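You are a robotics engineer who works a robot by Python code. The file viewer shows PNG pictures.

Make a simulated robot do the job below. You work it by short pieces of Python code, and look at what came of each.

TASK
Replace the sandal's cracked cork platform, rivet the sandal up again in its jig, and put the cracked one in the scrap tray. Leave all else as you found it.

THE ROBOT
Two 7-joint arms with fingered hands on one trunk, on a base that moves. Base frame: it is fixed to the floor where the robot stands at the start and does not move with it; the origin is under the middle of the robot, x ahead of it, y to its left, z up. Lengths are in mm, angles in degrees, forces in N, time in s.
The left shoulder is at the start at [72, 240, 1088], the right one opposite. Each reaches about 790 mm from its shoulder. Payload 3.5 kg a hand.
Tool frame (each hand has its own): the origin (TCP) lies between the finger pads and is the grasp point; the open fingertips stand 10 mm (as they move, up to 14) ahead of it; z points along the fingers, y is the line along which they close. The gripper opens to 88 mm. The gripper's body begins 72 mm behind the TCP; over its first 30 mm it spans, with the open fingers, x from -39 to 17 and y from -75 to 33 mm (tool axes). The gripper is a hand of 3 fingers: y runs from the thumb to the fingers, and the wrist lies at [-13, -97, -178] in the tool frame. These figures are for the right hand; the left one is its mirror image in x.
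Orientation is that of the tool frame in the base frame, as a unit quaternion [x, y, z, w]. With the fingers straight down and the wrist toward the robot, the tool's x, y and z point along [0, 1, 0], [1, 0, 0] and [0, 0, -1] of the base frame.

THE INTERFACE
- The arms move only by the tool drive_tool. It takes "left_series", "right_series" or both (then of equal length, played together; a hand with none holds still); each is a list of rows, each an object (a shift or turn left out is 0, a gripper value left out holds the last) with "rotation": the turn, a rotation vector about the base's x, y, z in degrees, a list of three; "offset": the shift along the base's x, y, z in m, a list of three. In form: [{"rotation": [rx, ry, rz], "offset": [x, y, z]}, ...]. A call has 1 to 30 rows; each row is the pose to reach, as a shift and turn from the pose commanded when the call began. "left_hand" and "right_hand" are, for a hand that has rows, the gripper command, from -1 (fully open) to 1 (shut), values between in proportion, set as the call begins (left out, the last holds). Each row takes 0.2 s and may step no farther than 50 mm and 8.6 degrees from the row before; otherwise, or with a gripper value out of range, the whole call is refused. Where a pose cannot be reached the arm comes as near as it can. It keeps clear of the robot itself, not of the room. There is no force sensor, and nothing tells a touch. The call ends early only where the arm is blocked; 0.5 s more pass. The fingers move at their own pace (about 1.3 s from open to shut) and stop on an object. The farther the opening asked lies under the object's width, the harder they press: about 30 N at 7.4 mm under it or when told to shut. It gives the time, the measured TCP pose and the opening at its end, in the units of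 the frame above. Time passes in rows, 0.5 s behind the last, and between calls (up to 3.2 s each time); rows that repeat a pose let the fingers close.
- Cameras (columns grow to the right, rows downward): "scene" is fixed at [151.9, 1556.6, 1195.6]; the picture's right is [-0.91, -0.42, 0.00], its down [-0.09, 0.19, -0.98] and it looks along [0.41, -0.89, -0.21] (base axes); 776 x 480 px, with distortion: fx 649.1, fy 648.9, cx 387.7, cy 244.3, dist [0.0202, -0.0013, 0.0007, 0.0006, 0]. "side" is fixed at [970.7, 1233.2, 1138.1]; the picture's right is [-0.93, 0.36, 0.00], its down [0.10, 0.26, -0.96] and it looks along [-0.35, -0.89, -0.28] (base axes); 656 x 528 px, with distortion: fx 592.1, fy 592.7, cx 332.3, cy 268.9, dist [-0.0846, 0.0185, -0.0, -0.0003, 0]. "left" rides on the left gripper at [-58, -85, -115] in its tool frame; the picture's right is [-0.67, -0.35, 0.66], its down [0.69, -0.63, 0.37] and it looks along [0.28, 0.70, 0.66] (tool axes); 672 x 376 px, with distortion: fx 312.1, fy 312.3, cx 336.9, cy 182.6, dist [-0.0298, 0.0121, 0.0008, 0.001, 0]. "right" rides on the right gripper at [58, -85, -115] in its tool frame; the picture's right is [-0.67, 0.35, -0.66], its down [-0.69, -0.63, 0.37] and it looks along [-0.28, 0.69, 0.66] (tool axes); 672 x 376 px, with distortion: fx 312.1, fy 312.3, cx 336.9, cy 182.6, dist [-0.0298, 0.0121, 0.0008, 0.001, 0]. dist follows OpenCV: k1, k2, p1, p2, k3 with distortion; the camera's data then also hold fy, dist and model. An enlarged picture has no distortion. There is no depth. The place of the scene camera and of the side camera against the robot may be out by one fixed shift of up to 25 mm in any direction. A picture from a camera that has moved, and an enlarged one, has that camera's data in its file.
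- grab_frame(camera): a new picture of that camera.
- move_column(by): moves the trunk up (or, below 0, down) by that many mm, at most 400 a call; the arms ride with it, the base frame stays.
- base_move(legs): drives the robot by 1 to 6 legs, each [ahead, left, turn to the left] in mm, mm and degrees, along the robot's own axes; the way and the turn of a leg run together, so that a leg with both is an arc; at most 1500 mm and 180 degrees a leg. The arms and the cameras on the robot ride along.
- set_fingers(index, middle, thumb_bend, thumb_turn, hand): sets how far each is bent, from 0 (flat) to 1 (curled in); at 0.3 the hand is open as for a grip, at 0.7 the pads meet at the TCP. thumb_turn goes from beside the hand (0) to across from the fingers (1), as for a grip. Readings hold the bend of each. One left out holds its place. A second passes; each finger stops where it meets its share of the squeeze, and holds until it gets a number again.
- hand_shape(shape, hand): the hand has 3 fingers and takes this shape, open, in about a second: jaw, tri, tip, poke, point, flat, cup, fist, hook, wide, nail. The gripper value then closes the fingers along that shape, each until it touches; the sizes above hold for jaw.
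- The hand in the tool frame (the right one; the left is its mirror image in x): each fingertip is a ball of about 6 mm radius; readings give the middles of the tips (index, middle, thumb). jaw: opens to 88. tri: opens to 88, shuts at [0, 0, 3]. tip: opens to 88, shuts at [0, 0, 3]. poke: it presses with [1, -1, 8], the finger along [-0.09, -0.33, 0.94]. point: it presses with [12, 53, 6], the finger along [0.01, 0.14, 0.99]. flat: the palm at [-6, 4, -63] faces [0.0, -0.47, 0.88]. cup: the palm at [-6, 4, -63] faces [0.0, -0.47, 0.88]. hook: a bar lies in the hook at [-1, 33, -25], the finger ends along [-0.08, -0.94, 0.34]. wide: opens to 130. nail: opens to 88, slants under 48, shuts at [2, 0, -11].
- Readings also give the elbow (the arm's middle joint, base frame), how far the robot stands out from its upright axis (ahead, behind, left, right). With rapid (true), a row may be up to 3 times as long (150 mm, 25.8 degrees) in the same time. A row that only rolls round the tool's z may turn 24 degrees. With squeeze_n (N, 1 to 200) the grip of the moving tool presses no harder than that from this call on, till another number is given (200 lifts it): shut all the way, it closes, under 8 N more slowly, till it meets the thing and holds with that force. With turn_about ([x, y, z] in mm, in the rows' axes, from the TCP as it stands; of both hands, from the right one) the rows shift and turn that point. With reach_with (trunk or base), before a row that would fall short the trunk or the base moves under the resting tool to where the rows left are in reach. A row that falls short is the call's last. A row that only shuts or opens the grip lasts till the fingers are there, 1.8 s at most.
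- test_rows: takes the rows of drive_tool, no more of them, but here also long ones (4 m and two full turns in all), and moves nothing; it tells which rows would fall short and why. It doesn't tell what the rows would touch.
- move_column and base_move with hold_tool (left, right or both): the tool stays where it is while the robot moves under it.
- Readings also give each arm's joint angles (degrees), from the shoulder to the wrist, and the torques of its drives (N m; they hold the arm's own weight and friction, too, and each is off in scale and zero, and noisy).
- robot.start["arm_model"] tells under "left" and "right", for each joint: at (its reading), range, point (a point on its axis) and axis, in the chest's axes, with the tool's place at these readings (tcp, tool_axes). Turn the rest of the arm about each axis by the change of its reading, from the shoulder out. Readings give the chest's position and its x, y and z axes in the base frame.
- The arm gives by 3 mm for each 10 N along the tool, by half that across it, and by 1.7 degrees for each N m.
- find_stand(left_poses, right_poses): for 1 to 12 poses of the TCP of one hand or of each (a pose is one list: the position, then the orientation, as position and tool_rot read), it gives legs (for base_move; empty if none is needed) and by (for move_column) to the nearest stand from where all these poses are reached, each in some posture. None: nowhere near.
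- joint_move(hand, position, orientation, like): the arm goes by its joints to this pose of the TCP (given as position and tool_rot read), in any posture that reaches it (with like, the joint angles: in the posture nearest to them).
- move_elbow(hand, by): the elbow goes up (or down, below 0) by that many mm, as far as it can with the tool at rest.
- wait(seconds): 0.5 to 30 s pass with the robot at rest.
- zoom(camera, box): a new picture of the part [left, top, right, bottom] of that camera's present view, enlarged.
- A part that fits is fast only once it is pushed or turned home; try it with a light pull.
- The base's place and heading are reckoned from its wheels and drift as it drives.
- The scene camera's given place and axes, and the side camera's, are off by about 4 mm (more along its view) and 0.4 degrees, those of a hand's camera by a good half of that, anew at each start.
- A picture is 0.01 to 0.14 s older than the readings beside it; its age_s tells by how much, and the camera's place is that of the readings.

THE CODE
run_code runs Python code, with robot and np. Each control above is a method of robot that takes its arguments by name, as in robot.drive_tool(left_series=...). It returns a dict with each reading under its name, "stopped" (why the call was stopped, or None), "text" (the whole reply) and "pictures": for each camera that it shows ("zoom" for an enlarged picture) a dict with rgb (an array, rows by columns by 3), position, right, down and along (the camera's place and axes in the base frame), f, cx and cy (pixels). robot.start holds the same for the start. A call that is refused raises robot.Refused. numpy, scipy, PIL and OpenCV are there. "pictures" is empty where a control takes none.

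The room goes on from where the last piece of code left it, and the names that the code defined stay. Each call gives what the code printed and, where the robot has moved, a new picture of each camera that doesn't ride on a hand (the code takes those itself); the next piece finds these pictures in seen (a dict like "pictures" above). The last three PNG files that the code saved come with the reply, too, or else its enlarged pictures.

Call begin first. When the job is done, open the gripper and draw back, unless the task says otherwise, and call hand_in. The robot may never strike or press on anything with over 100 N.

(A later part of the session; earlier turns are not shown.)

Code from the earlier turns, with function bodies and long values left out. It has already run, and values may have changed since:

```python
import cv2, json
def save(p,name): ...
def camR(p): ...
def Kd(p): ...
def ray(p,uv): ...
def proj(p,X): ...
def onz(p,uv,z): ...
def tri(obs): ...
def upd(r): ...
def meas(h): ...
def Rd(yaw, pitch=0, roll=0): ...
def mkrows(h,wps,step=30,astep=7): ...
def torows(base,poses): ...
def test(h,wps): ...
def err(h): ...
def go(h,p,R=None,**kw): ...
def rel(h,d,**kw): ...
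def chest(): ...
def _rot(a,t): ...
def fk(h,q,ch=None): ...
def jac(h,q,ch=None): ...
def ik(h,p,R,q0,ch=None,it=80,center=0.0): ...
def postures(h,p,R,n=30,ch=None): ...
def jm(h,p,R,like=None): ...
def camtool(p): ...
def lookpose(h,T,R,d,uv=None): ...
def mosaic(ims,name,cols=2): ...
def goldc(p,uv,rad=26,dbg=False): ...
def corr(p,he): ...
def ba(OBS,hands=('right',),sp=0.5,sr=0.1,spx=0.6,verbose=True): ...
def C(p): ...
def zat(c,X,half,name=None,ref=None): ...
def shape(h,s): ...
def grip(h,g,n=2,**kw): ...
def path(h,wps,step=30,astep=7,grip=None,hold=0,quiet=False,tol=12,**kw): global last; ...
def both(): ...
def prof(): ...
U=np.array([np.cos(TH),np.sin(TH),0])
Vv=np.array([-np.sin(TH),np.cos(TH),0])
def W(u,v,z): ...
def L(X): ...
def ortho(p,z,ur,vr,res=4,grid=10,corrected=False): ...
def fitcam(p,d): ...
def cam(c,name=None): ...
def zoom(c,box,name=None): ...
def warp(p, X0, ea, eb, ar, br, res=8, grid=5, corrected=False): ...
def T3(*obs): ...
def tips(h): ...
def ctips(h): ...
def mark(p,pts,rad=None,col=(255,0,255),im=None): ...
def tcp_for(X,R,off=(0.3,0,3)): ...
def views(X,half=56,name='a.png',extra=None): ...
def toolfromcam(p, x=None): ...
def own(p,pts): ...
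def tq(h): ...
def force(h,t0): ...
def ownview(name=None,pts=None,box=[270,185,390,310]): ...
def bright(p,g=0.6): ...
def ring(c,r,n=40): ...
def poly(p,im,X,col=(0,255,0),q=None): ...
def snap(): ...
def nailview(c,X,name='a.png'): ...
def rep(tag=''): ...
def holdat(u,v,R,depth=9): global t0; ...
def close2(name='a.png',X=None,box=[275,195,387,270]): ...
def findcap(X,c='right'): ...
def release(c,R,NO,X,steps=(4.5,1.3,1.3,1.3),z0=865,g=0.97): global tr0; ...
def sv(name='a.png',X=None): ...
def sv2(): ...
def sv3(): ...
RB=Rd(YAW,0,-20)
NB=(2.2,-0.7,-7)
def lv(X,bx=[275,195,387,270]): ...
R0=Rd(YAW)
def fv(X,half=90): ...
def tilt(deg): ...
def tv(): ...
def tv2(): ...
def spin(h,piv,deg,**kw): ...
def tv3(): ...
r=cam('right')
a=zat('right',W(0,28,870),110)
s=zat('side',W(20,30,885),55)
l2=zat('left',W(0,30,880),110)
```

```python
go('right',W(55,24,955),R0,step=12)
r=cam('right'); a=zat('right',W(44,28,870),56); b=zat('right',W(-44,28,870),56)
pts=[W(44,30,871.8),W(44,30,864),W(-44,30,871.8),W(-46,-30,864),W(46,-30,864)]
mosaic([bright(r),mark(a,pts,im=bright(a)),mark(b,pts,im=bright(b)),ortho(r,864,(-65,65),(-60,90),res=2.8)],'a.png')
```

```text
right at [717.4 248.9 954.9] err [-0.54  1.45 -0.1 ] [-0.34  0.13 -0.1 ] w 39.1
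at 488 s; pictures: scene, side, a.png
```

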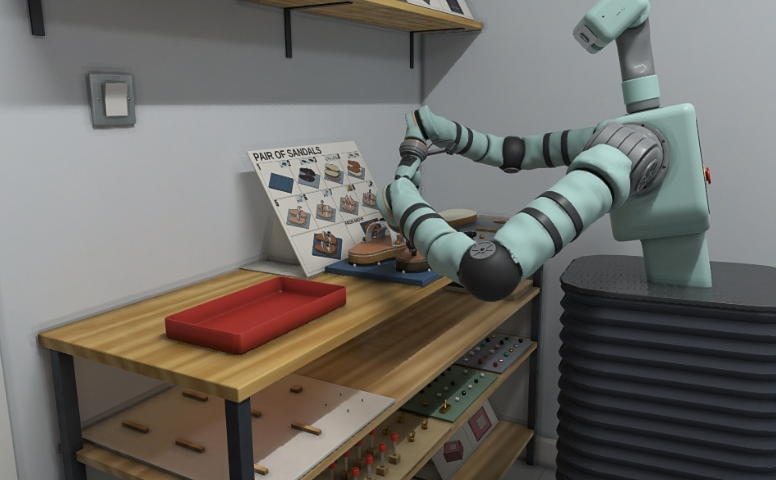

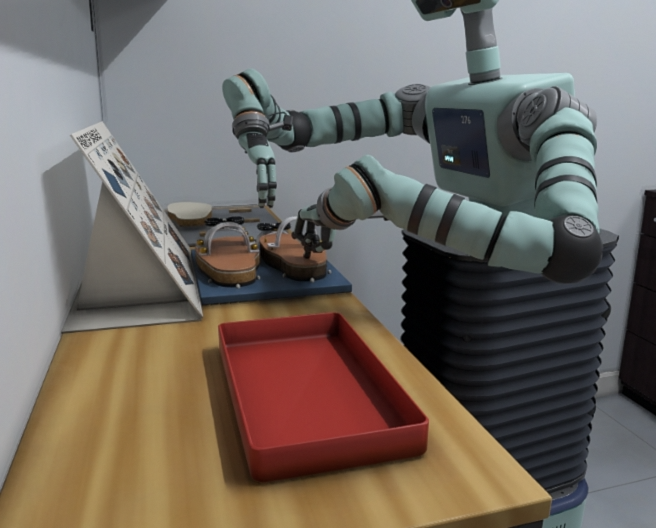

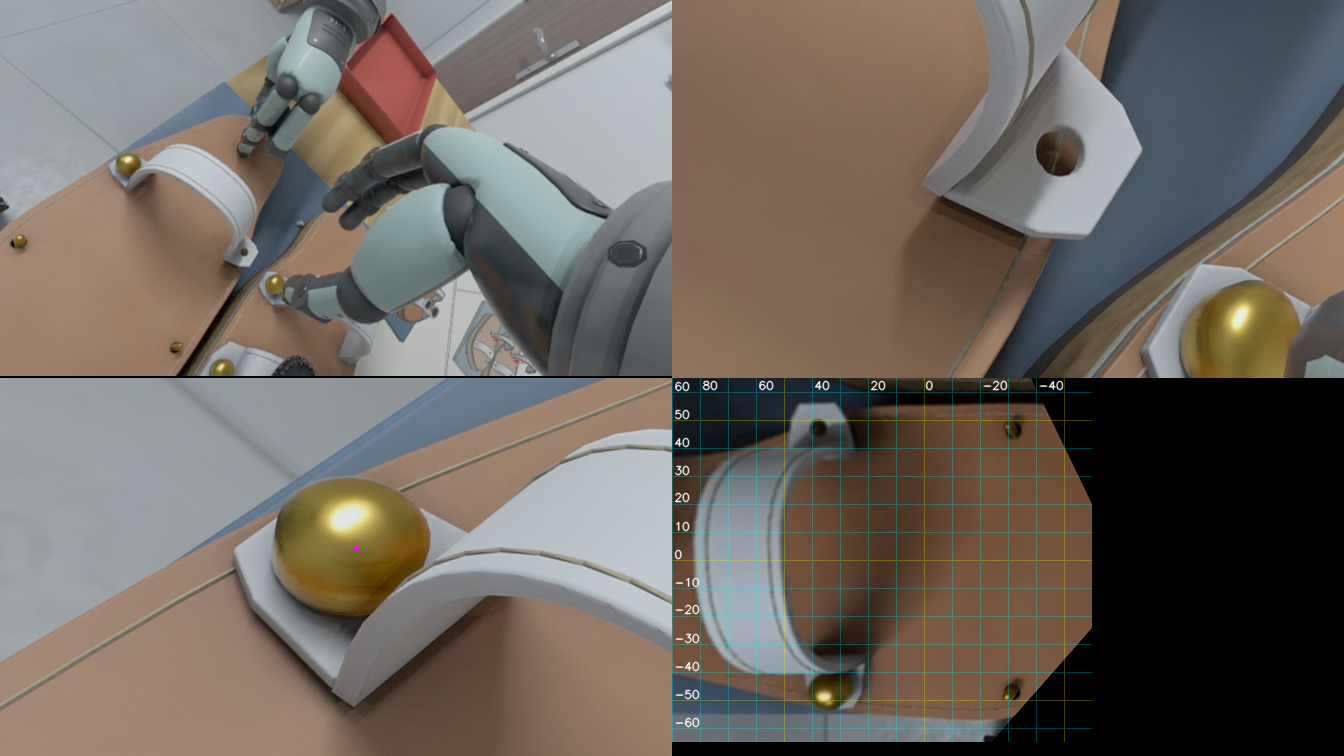

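```python
print('hole',L(onz(C(a),(1059-672,153),874.3)))
X,rr,p=findcap(W(-44,30,872.5)); print('capA right',X,rr)
X2,rr2,p2=findcap(W(-44,30,872.5),'left'); print('capA left',X2,rr2)
g1,_,_=goldc(p,proj(C(p),W(-44,30,872.5))[0],rad=110,dbg=True); g2,_,_=goldc(p2,proj(C(p2),W(-44,30,872.5))[0],rad=110,dbg=True)
print(T3((p,g1+0.5),(p2,g2+0.5)))
pb=zat('right',W(-46,-30,866),56); pd=zat('right',W(46,-30,866),56)
def post(p,u,v,im=None,z0=864,z1=871.8,col=(255,0,255)):
    im=bright(p) if im is None else im
    for z,r_ in((z0,2),(z0,2.8),(z1-2,2)):
        t=np.linspace(0,2*np.pi,40)[:,None]; c=proj(C(p),W(u,v,z)+r_*(np.cos(t)*U+np.sin(t)*Vv)); cv2.polylines(im,[np.round(c*8).astype(np.int32)],True,col,1,cv2.LINE_AA,3)
    return im
mosaic([post(pb,-46,-30),post(pd,46,-30),post(a,44,30),bright(p2)],'a.png')
```

```text
hole [ 45.19  32.58 874.3 ]
capA right [-45.26  29.38 872.5 ] 66.06267644576891
capA left [-43.49  29.13 872.5 ] 66.75119235765447
(array([-44.47,  29.51, 872.83]), array([0.78, 0.78]))
at 488 s; pictures: a.png
```

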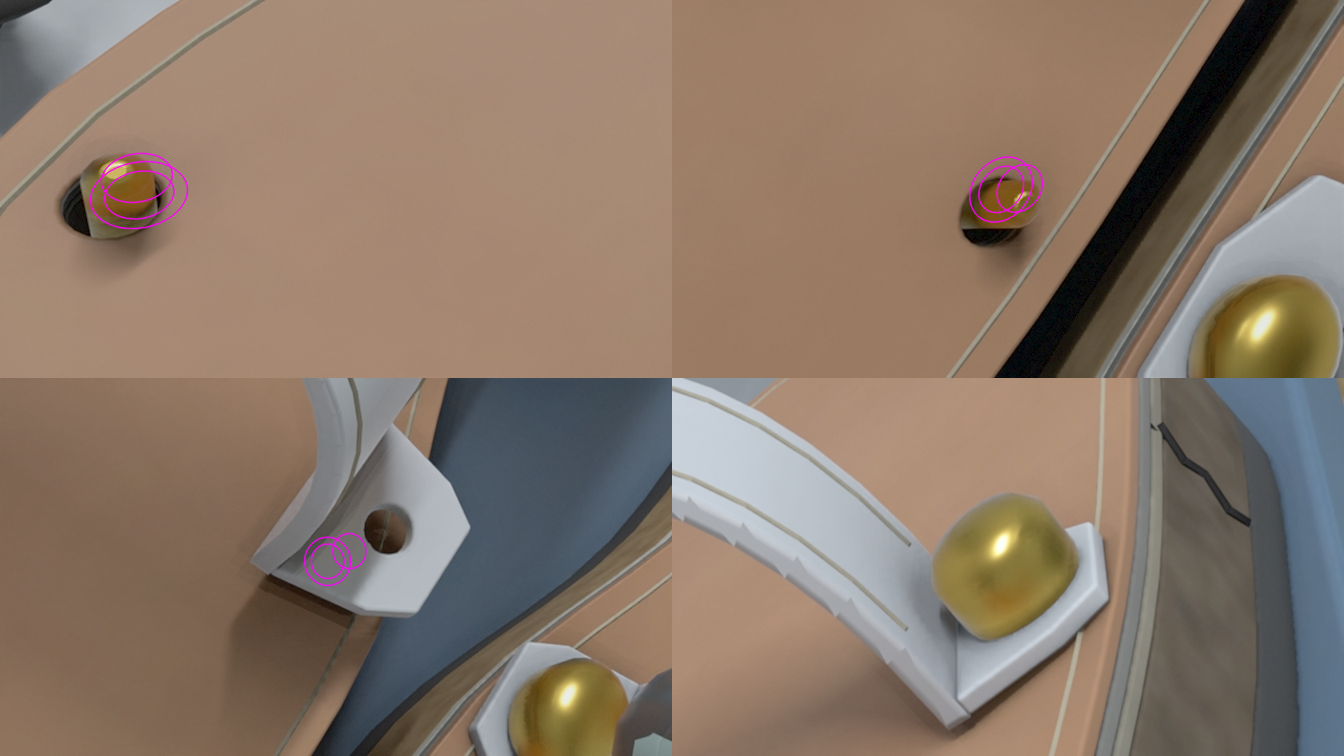

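```python
go('right',W(-20,10,965),R0,step=15)
shape('right','nail'); grip('right',0.6,n=3,squeeze_n=5)
cA=np.array([-44.5,29.4])
go('right',tcp_for(W(cA[0]-14,cA[1],935),RB,NB),RB,step=12)
go('right',tcp_for(W(cA[0]-6,cA[1],890),RB,NB),RB,step=8)
tr0=tq('right')
mosaic(lv(W(-44,30,880))+[bright(cam('left')),bright(cam('right'))],'a.png'); rep()
```

```text
right at [642.7 241.6 964.6] err [ 0.74  1.03 -0.4 ] [-0.35 -0.1  -0.22] w 39.1
nail [[-0.1, 48.3, 1.5], [-8.2, -3.3, -36.5], [-0.7, -50.1, 1.4]] 78.1 [0.31, 0.91, 0.33, 0.98]
right grip 0.6 w 17.0 [[2.7, 15.1, -10.6], [-6.7, -3.0, -38.6], [2.0, -16.2, -11.1]] [0.72, 0.93, 0.5, 1.0]
right at [610.1 264.9 929.3] err [0.14 1.12 0.13] [-0.12 -0.05  0.14] w 16.9
right at [619.1 264.1 883. ] err [ 1.18  1.07 -1.17] [-0.09  0.17  0.03] w 16.9
 [-46.04  30.1  884.17] [ 1.18  1.07 -1.17] 16.9 [  2.7  15.1 -10.6] [  2.  -16.2 -11.1] F [-0. -0. -0.] FL 11.2
at 496 s; pictures: scene, side, a.png
```

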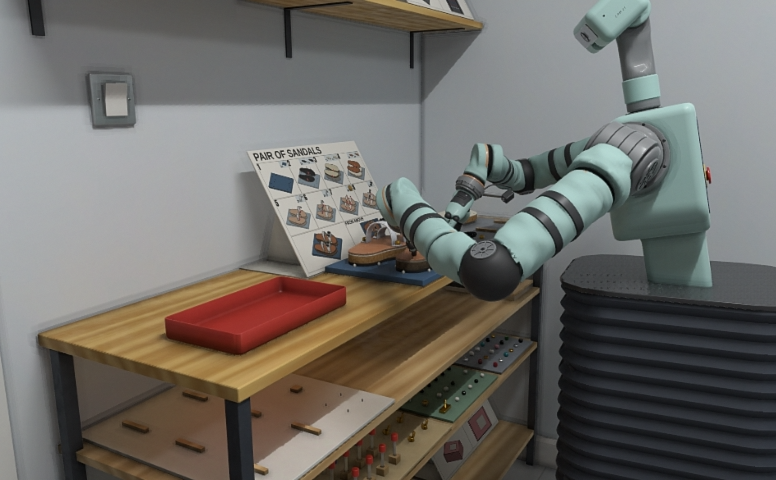

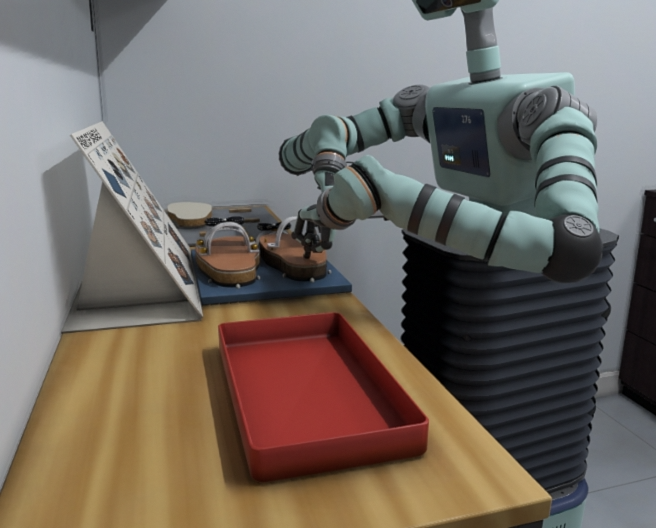

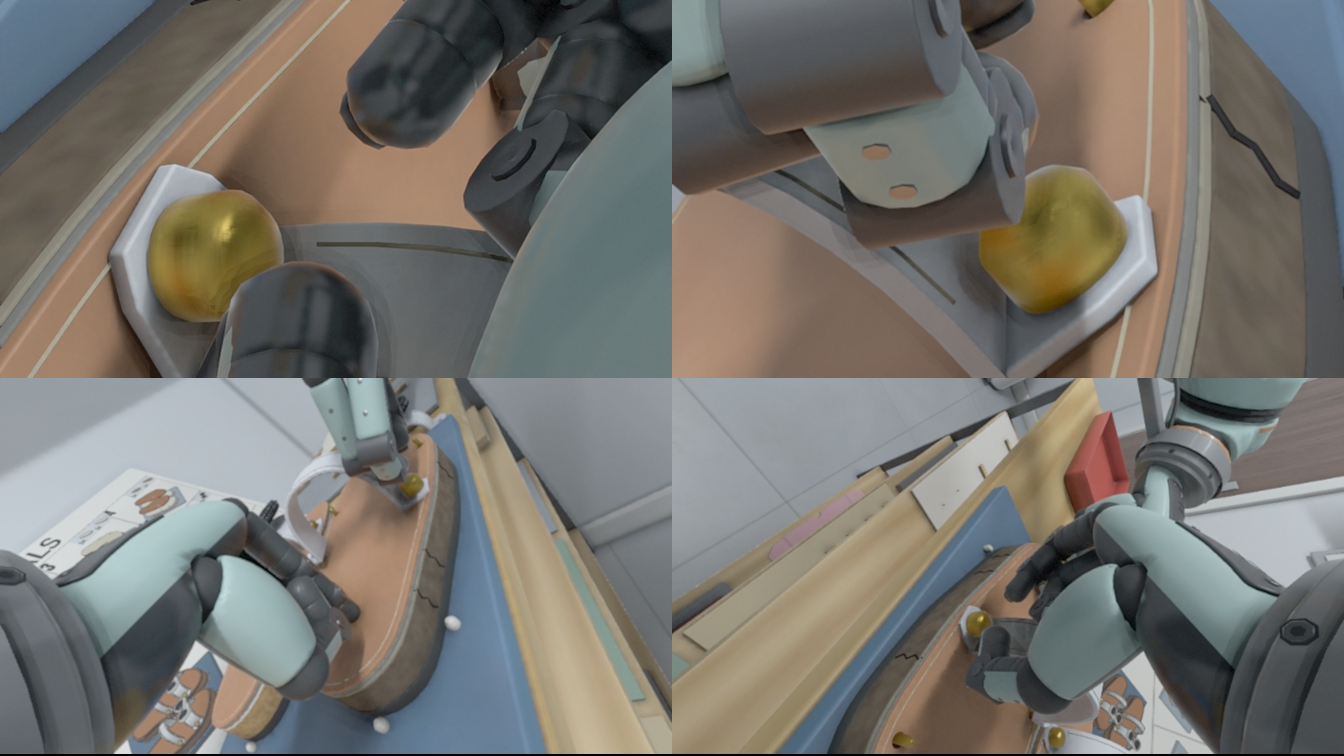

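```python
grip('right',0.69,n=3,squeeze_n=3)
go('right',tcp_for(W(cA[0]-2.5,cA[1],880),RB,NB),RB,step=3); rep()
o=lv(W(-44,30,876))
go('right',tcp_for(W(cA[0]-0.5,cA[1],873.5),RB,NB),RB,step=2); rep()
o+=lv(W(-44,30,876)); s=zat('side',W(20,30,885),55)
mosaic(o+[bright(s)[100:478]],'a.png')
```

```text
right grip 0.69 w 13.6 [[2.6, 14.1, -10.1], [-6.3, -2.7, -40.3], [1.6, -13.3, -12.2]] [0.72, 0.94, 0.5, 1.0]
right at [621.2 263.4 873.3] err [-0.21  0.7  -0.87] [-0.09  0.17  0.03] w 13.8
 [-42.54  30.1  874.17] [-0.21  0.7  -0.87] 13.8 [  2.6  14.1 -10.1] [  2.5 -14.1 -10.7] F [-0.13 -0.41 -0.25] FL 11.7
right at [623.9 263.  867.7] err [0.5  0.49 0.03] [-0.12  0.06  0.14] w 13.8
 [-40.54  30.1  867.67] [0.5  0.49 0.03] 13.8 [  2.6  14.1 -10.1] [  2.5 -14.1 -10.7] F [-0.4  -2.16  1.14] FL 11.3
at 500 s; pictures: scene, side, a.png
```

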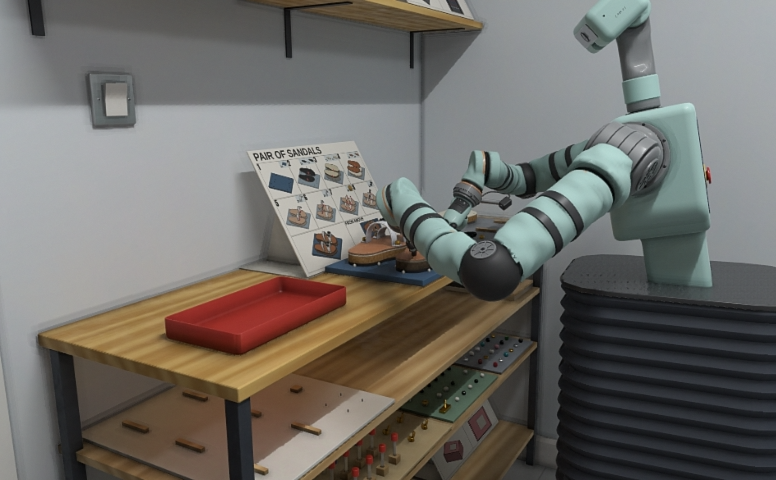

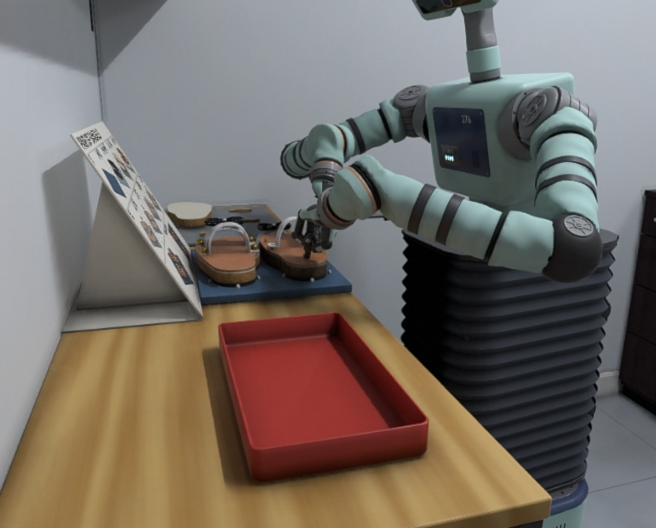

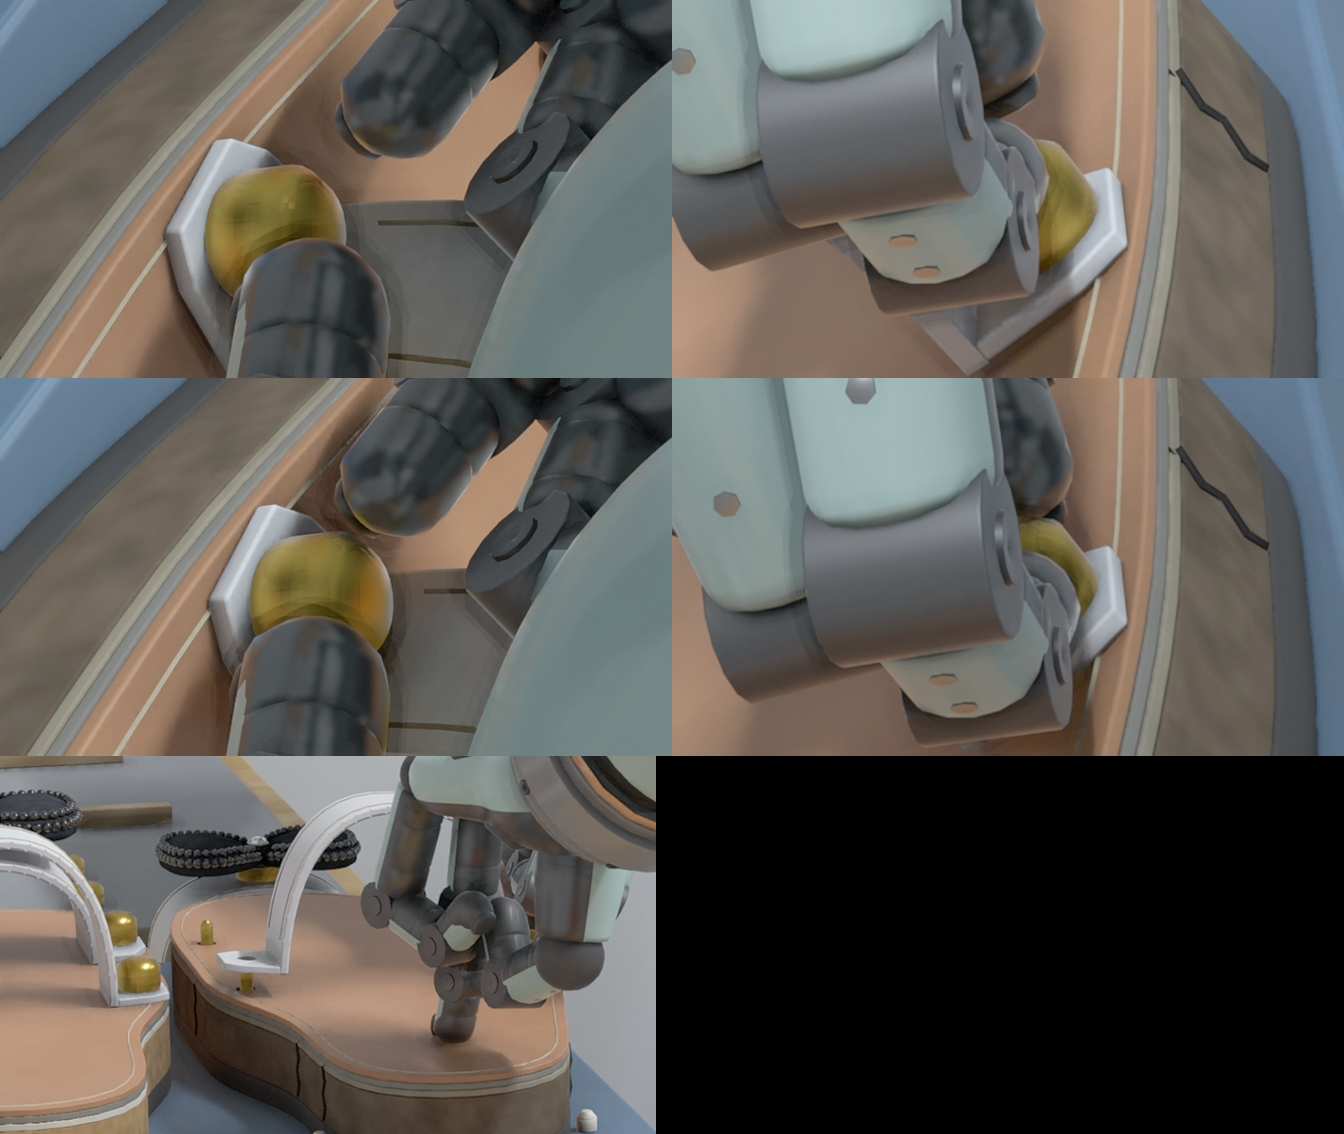

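```python
go('right',tcp_for(W(cA[0]-0.2,cA[1],870.4),RB,NB),RB,step=1.5); rep()
o=lv(W(-44,30,876))
grip('right',0.9,n=4,squeeze_n=3); rep()
o+=lv(W(-44,30,876))
mosaic(o,'a.png')
```

```text
right at [623.9 263.  865.2] err [0.2  0.52 0.63] [-0.12 -0.05  0.14] w 14.0
 [-40.24  30.1  864.57] [0.2  0.52 0.63] 14.0 [  2.6  14.1 -10.1] [  2.5 -14.1 -10.7] F [-0.58  0.71  0.72] FL 12.0
right grip 0.9 w 9.9 [[1.4, 10.4, -11.6], [-6.5, -3.2, -45.4], [1.8, -11.2, -12.1]] [0.73, 0.97, 0.5, 1.0]
 [-40.24  30.1  864.57] [0.4  0.32 0.63] 9.9 [  1.4  10.4 -11.6] [  1.8 -11.2 -12.1] F [-0.95 -2.07  1.03] FL 11.9
at 502 s; pictures: scene, side, a.png
```

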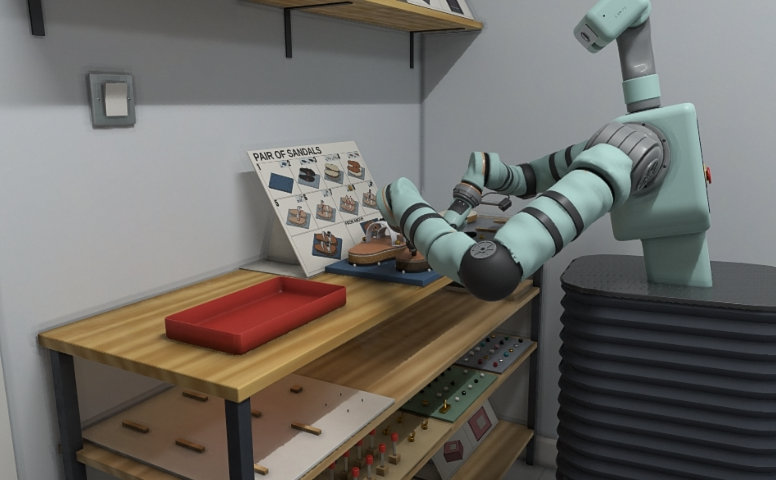

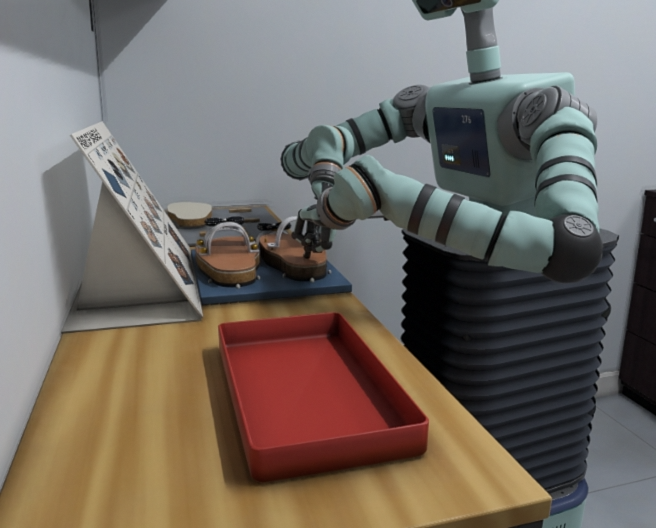

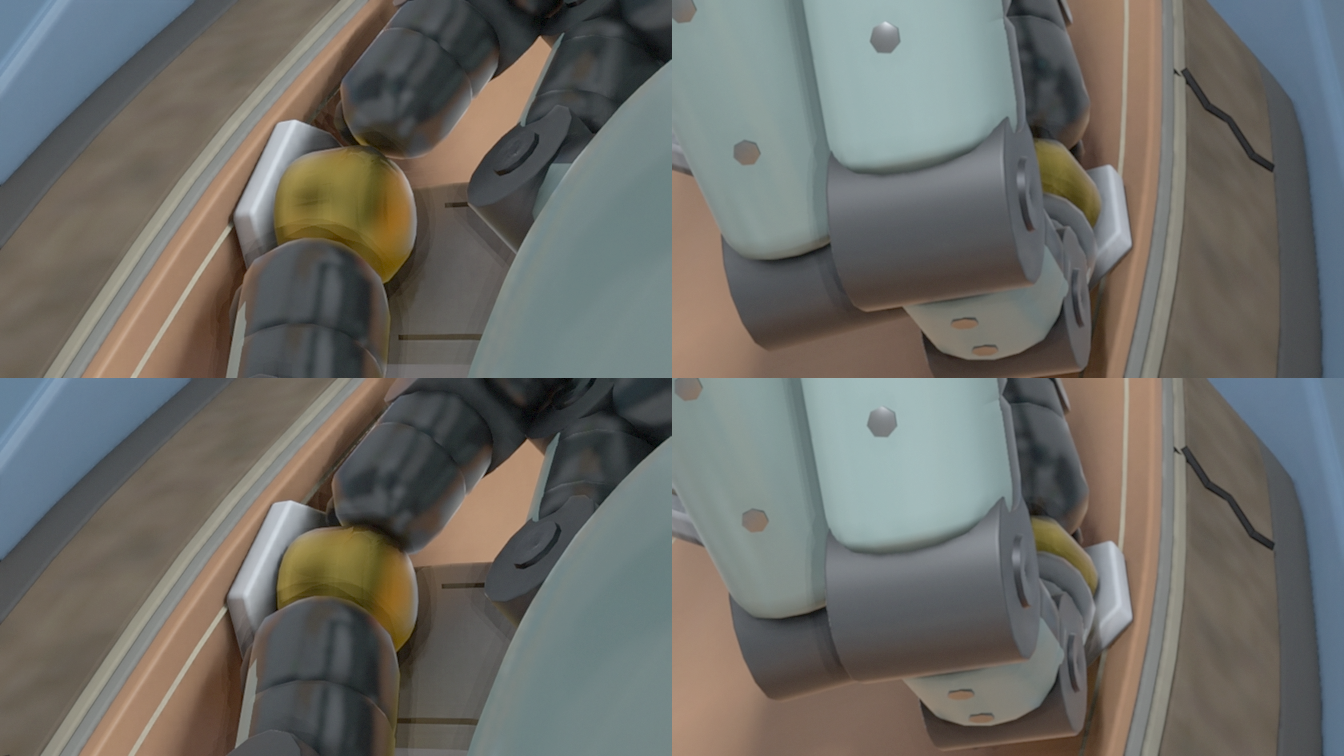

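```python
rel('right',[0,0,2],step=1); rep(); o=lv(W(-44,30,876))
rel('right',[0,0,2],step=1); rep(); o+=lv(W(-44,30,876))
mosaic(o,'a.png')
```

```text
right at [624.  263.6 865.1] err [ 0.3   1.12 -1.47] [0.02 0.17 0.05] w 9.2
 [-40.24  30.1  866.57] [ 0.3   1.12 -1.47] 9.2 [  2.6   9.8 -10. ] [  1.8 -11.2 -12.1] F [-0.27 -1.93  0.37] FL 10.8
right at [624.9 262.9 867.8] err [ 1.2   0.42 -0.77] [0.02 0.17 0.05] w 8.9
 [-40.24  30.1  868.57] [ 1.2   0.42 -0.77] 8.9 [  2.6   9.8 -10. ] [  1.  -11.1 -12.4] F [-0.9  -1.54  0.29] FL 12.0
at 504 s; pictures: scene, side, a.png
```

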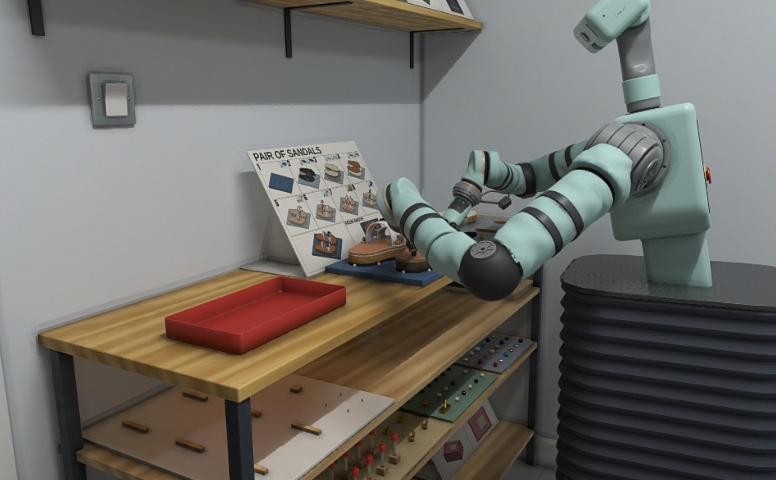

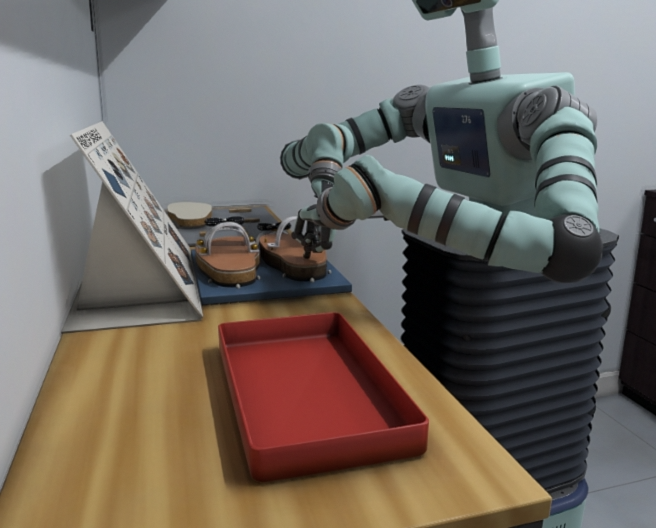

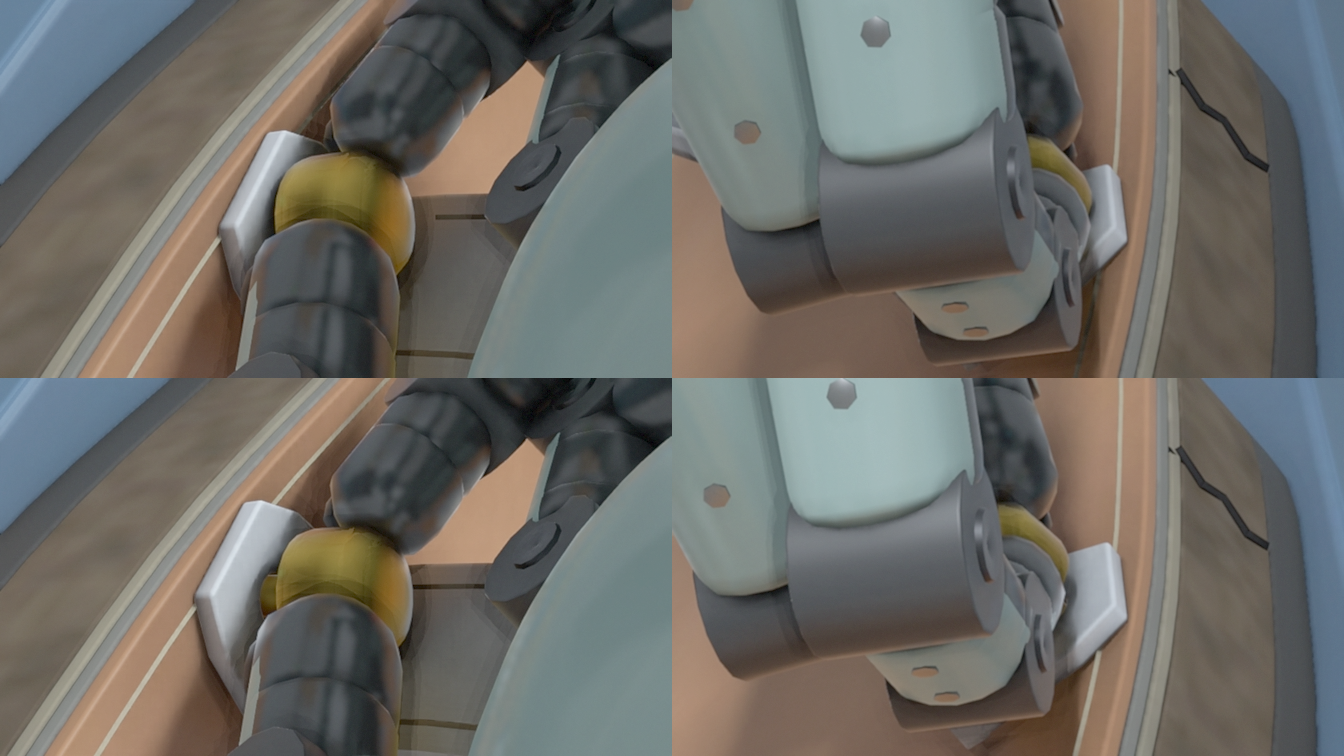

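```python
grip('right',0.9,n=2,squeeze_n=5); rep(); o=lv(W(-44,30,880))
rel('right',[0,0,5],step=1.5); rep(); o+=lv(W(-44,30,880))
mosaic(o,'a.png')
```

```text
right grip 0.9 w 8.9 [[2.6, 9.8, -10.0], [-6.5, -3.2, -45.4], [1.0, -11.1, -12.4]] [0.73, 0.97, 0.5, 1.0]
 [-40.24  30.1  868.57] [ 1.2   0.42 -0.77] 8.9 [  2.6   9.8 -10. ] [  1.  -11.1 -12.4] F [-0.37 -1.81  0.49] FL 11.5
right at [624.  262.2 873.9] err [ 0.3  -0.28  0.33] [0.02 0.17 0.05] w 8.9
 [-40.24  30.1  873.57] [ 0.3  -0.28  0.33] 8.9 [  2.6   9.8 -10. ] [  1.  -11.1 -12.4] F [-0.76 -1.07  0.21] FL 11.4
at 505 s; pictures: scene, side, a.png
```

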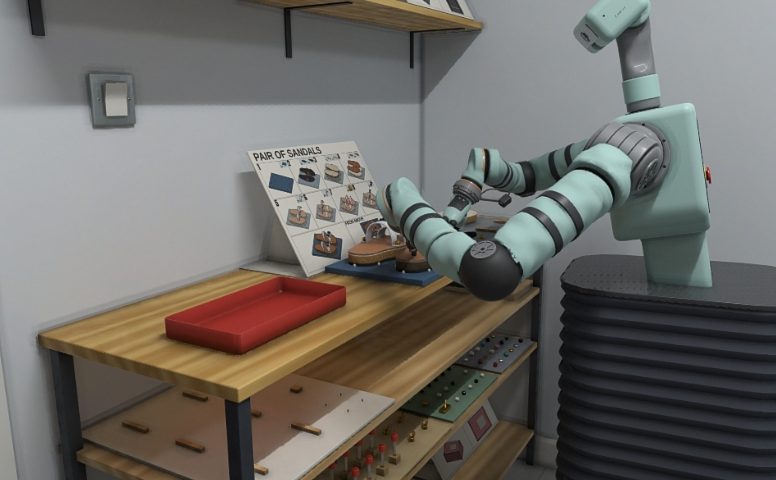

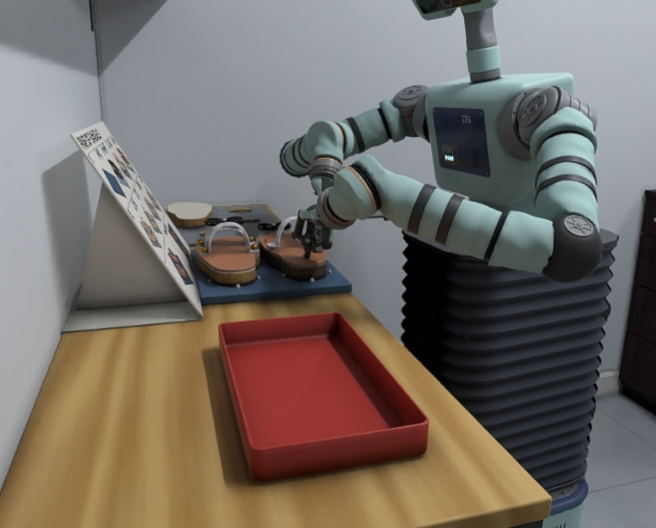

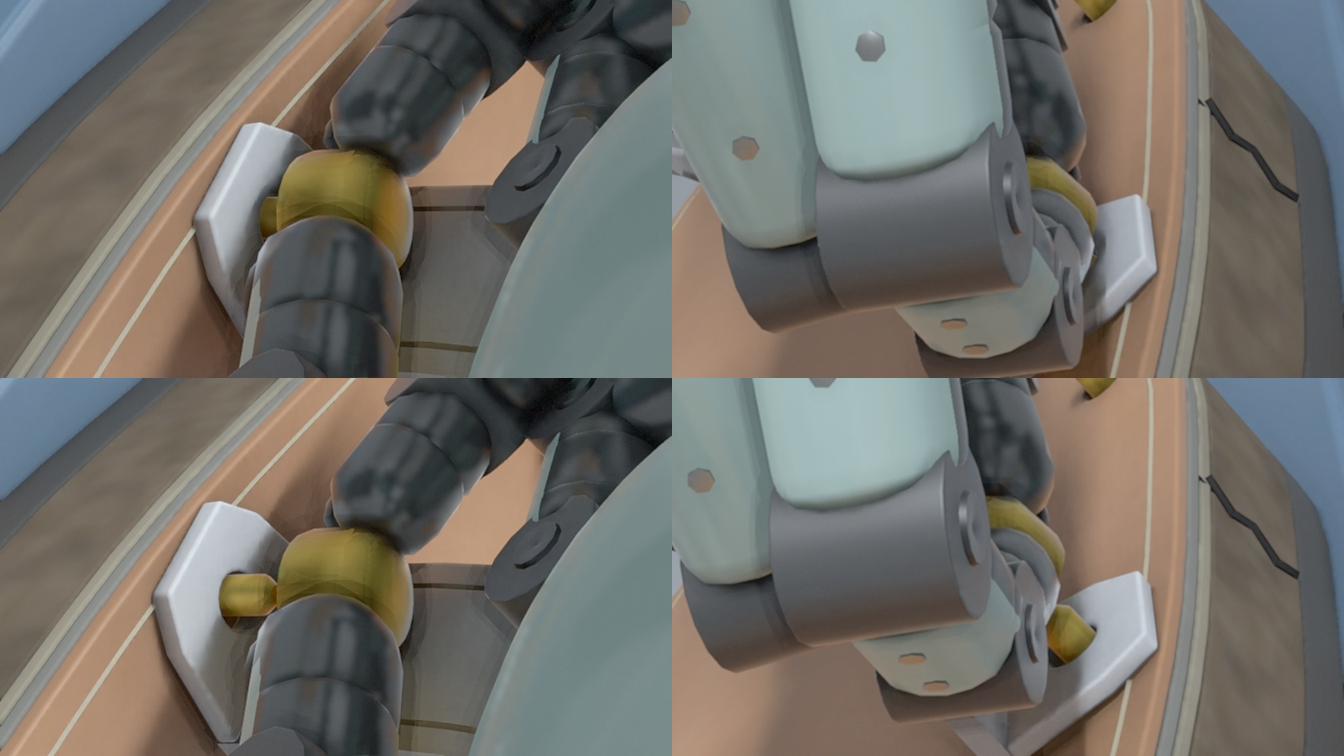

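```python
REF_A=zoom('right',[275,195,387,270])
go('right',W(-41.5,30.1,900),RB,step=4,quiet=True)
go('right',W(-38,-15,902),RB,step=7,quiet=True)
go('right',W(5,-60,905),RB,step=10,quiet=True); rep()
pu,pv=6.4,-251.2
go('right',W(pu+4.2,pv+1.3,905),RB,step=14,quiet=True); rep()
go('right',W(pu+4.2,pv+1.3,845),RB,step=8,quiet=True); rep()
z=zoom('right',[255,175,407,290]); r=cam('right')
mosaic([bright(REF_A),bright(zoom('right',[275,195,387,270])),mark(z,[W(pu,pv,827.2),W(pu,pv,833)],im=bright(z)),bright(r)],'a.png')
```

```text
[  5. -60. 905.] [ 0.84  0.77 -1.3 ] 8.9 [  2.6   9.8 -10. ] [  2.  -11.  -11.9] F [-0.21  1.39 -0.81] FL 11.5
 [  10.6 -249.9  905. ] [ 1.14 -0.24  0.2 ] 9.2 [  3.3   9.3 -10.7] [  2.  -11.  -11.9] F [ 9.16 12.68 -3.26] FL 10.9
 [  10.6 -249.9  845. ] [ 0.74  1.16 -0.3 ] 9.3 [  3.3   9.3 -10.7] [  2.  -11.  -11.9] F [13.31 14.65 -6.67] FL 10.8
at 517 s; pictures: scene, side, a.png
```

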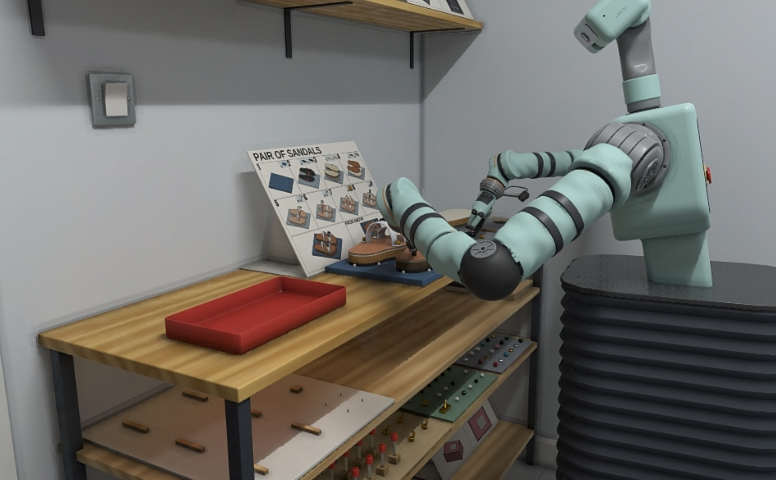

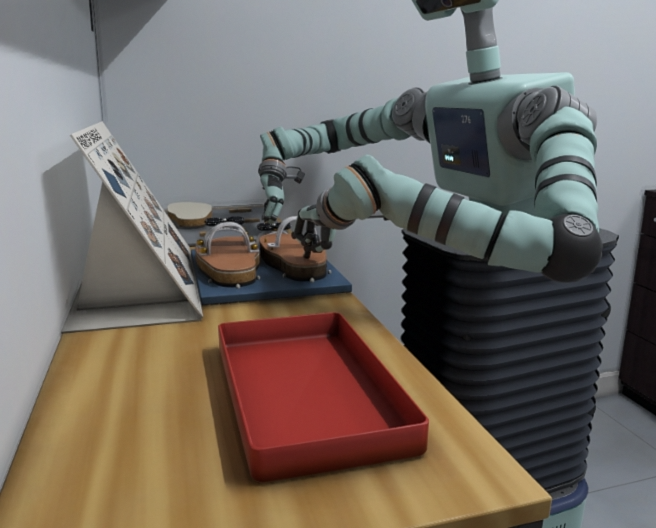

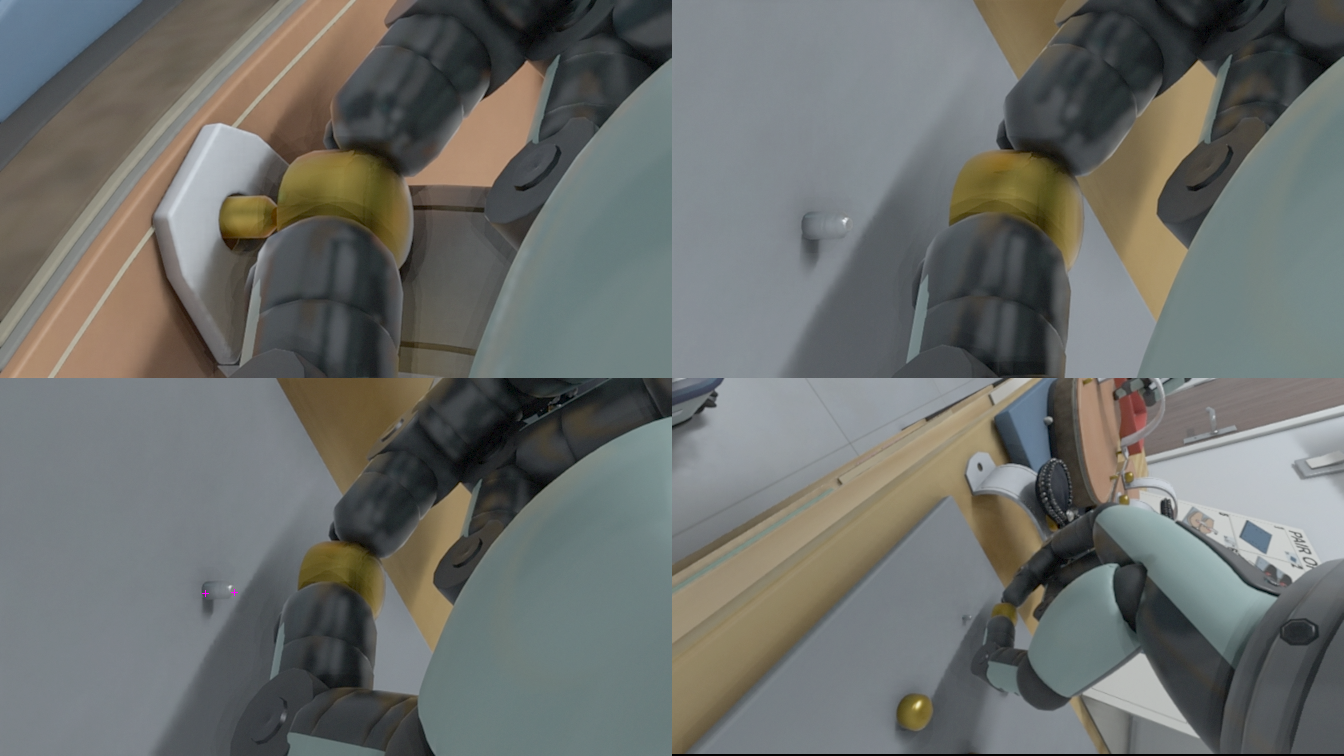

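```python
go('right',W(pu+4.2,pv+1.2,834.8),RB,step=3,quiet=True); tr0=tq('right'); rep()
z=zoom('right',[275,195,387,270])
mosaic([bright(REF_A),bright(z),(0.5*bright(REF_A)+0.5*bright(z)).astype(np.uint8)],'a.png')
```

```text
[  10.6 -250.   834.8] [ 1.55  1.56 -0.1 ] 9.3 [  3.3   9.3 -10.7] [  2.  -11.  -11.9] F [-0. -0. -0.] FL 11.0
at 518 s; pictures: scene, side, a.png
```

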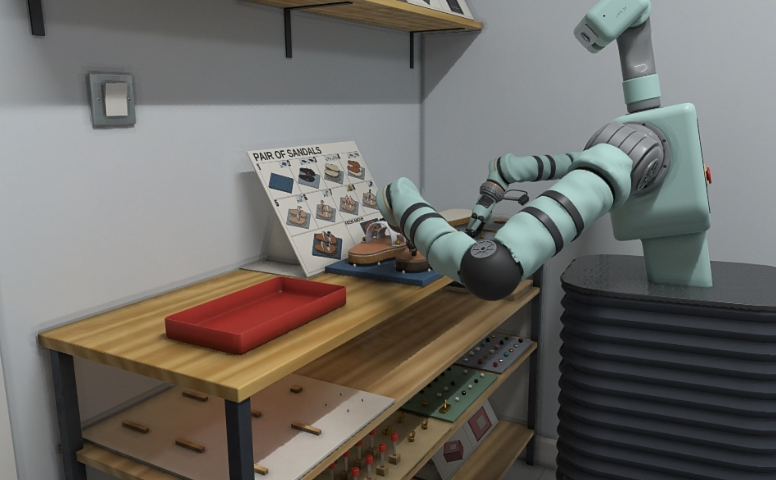

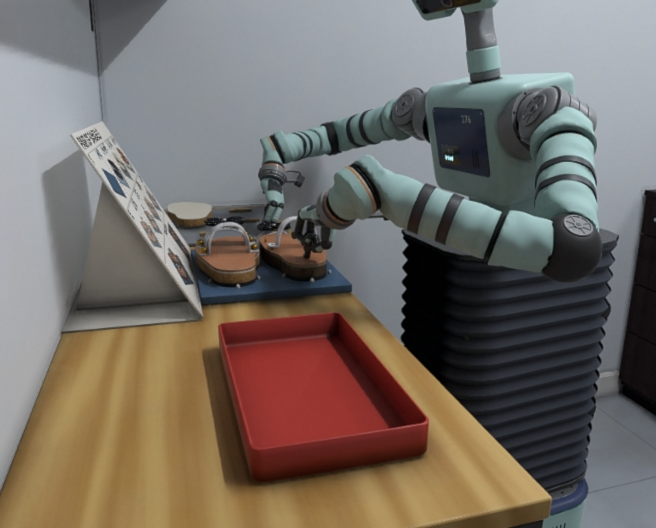

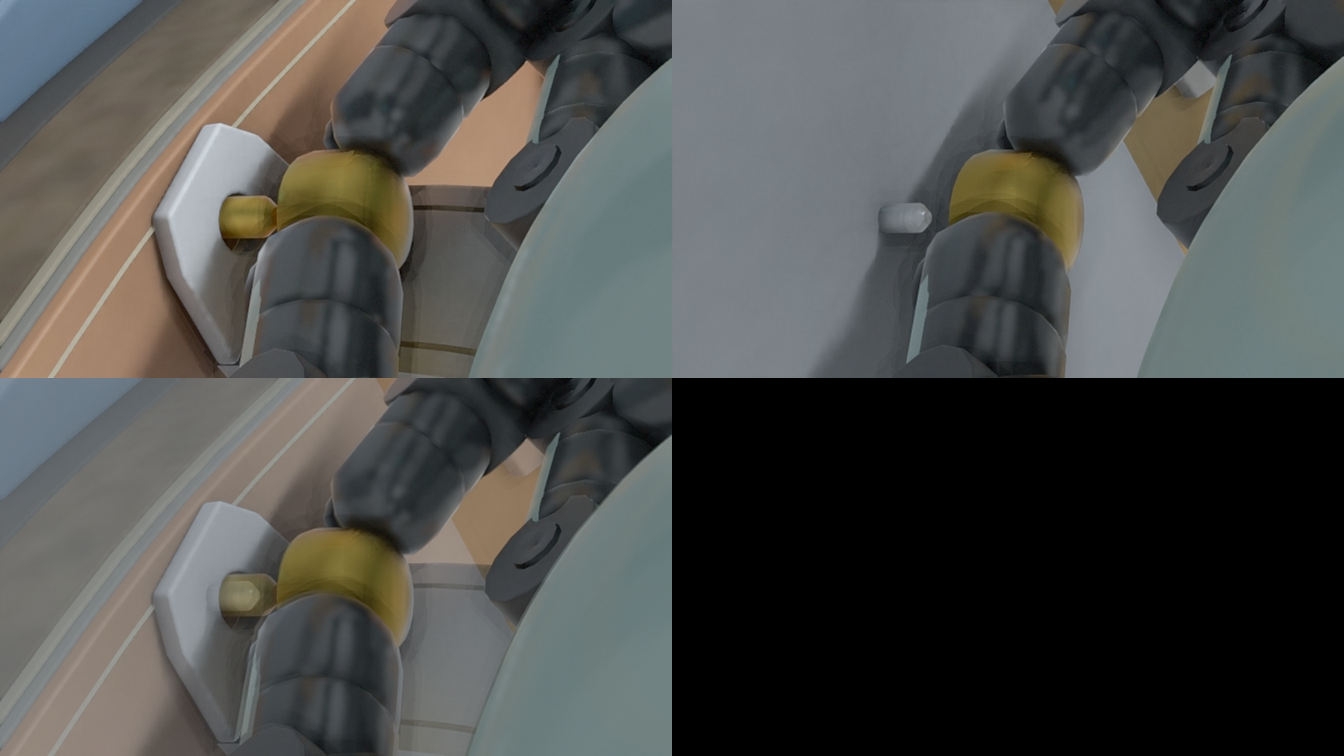

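```python
go('right',W(pu+4.2,pv+1.2,829.5),RB,step=1.5,quiet=True); rep(); o=[bright(zoom('right',[275,195,387,270]))]
go('right',W(pu+4.2,pv+1.2,826.5),RB,step=1.5,quiet=True); rep(); o+=[bright(zoom('right',[275,195,387,270]))]
mosaic(o,'a.png')
```

```text
[  10.6 -250.   829.5] [0.05 1.16 0.6 ] 9.3 [  3.3   9.3 -10.7] [  2.  -11.  -11.9] F [ 0.18 -0.22  0.03] FL 10.9
 [  10.6 -250.   826.5] [0.75 0.46 1.  ] 9.8 [  3.3   9.3 -10.7] [  2.  -11.  -11.9] F [ 0.39 -0.78  1.49] FL 11.5
at 520 s; pictures: scene, side, a.png
```

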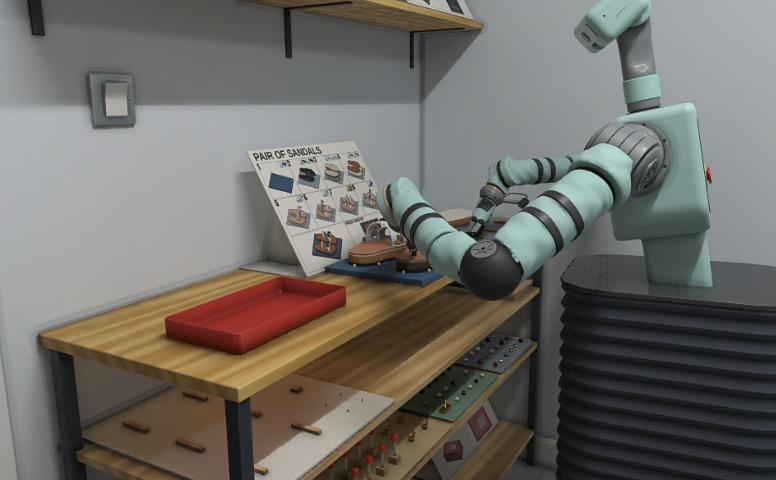

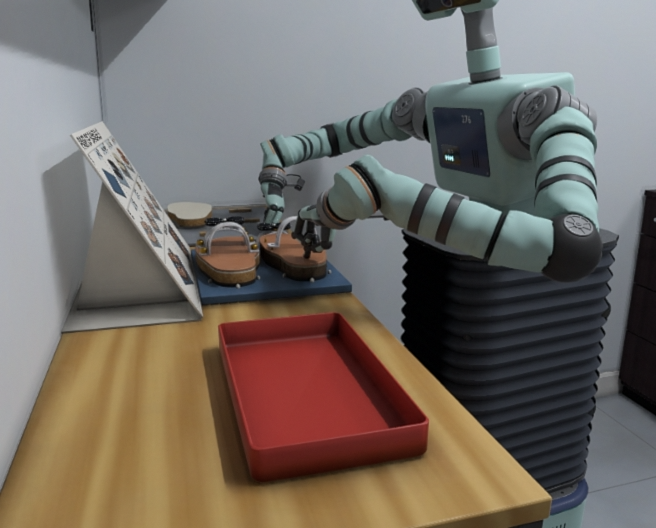

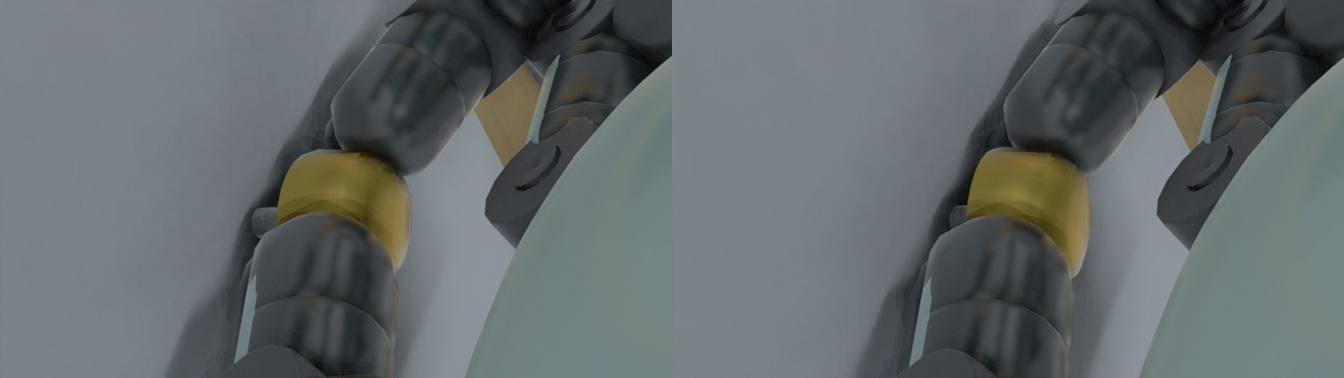

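```python
go('right',W(pu+4.2,pv+1.2,832.5),RB,step=2,quiet=True); rep(); z=zoom('right',[275,195,387,270])
big=cv2.resize(bright(z)[100:320,180:460],None,fx=3,fy=3,interpolation=cv2.INTER_CUBIC); big0=cv2.resize(bright(REF_A)[100:320,180:460],None,fx=3,fy=3,interpolation=cv2.INTER_CUBIC)
mosaic([big0,big],'a.png')
```

```text
[  10.6 -250.   832.5] [ 0.95  0.06 -0.4 ] 8.8 [ 1.9 10.3 -9.9] [  2.  -11.  -11.9] F [ 1.66  1.42 -1.04] FL 11.3
at 521 s; pictures: scene, side, a.png
```

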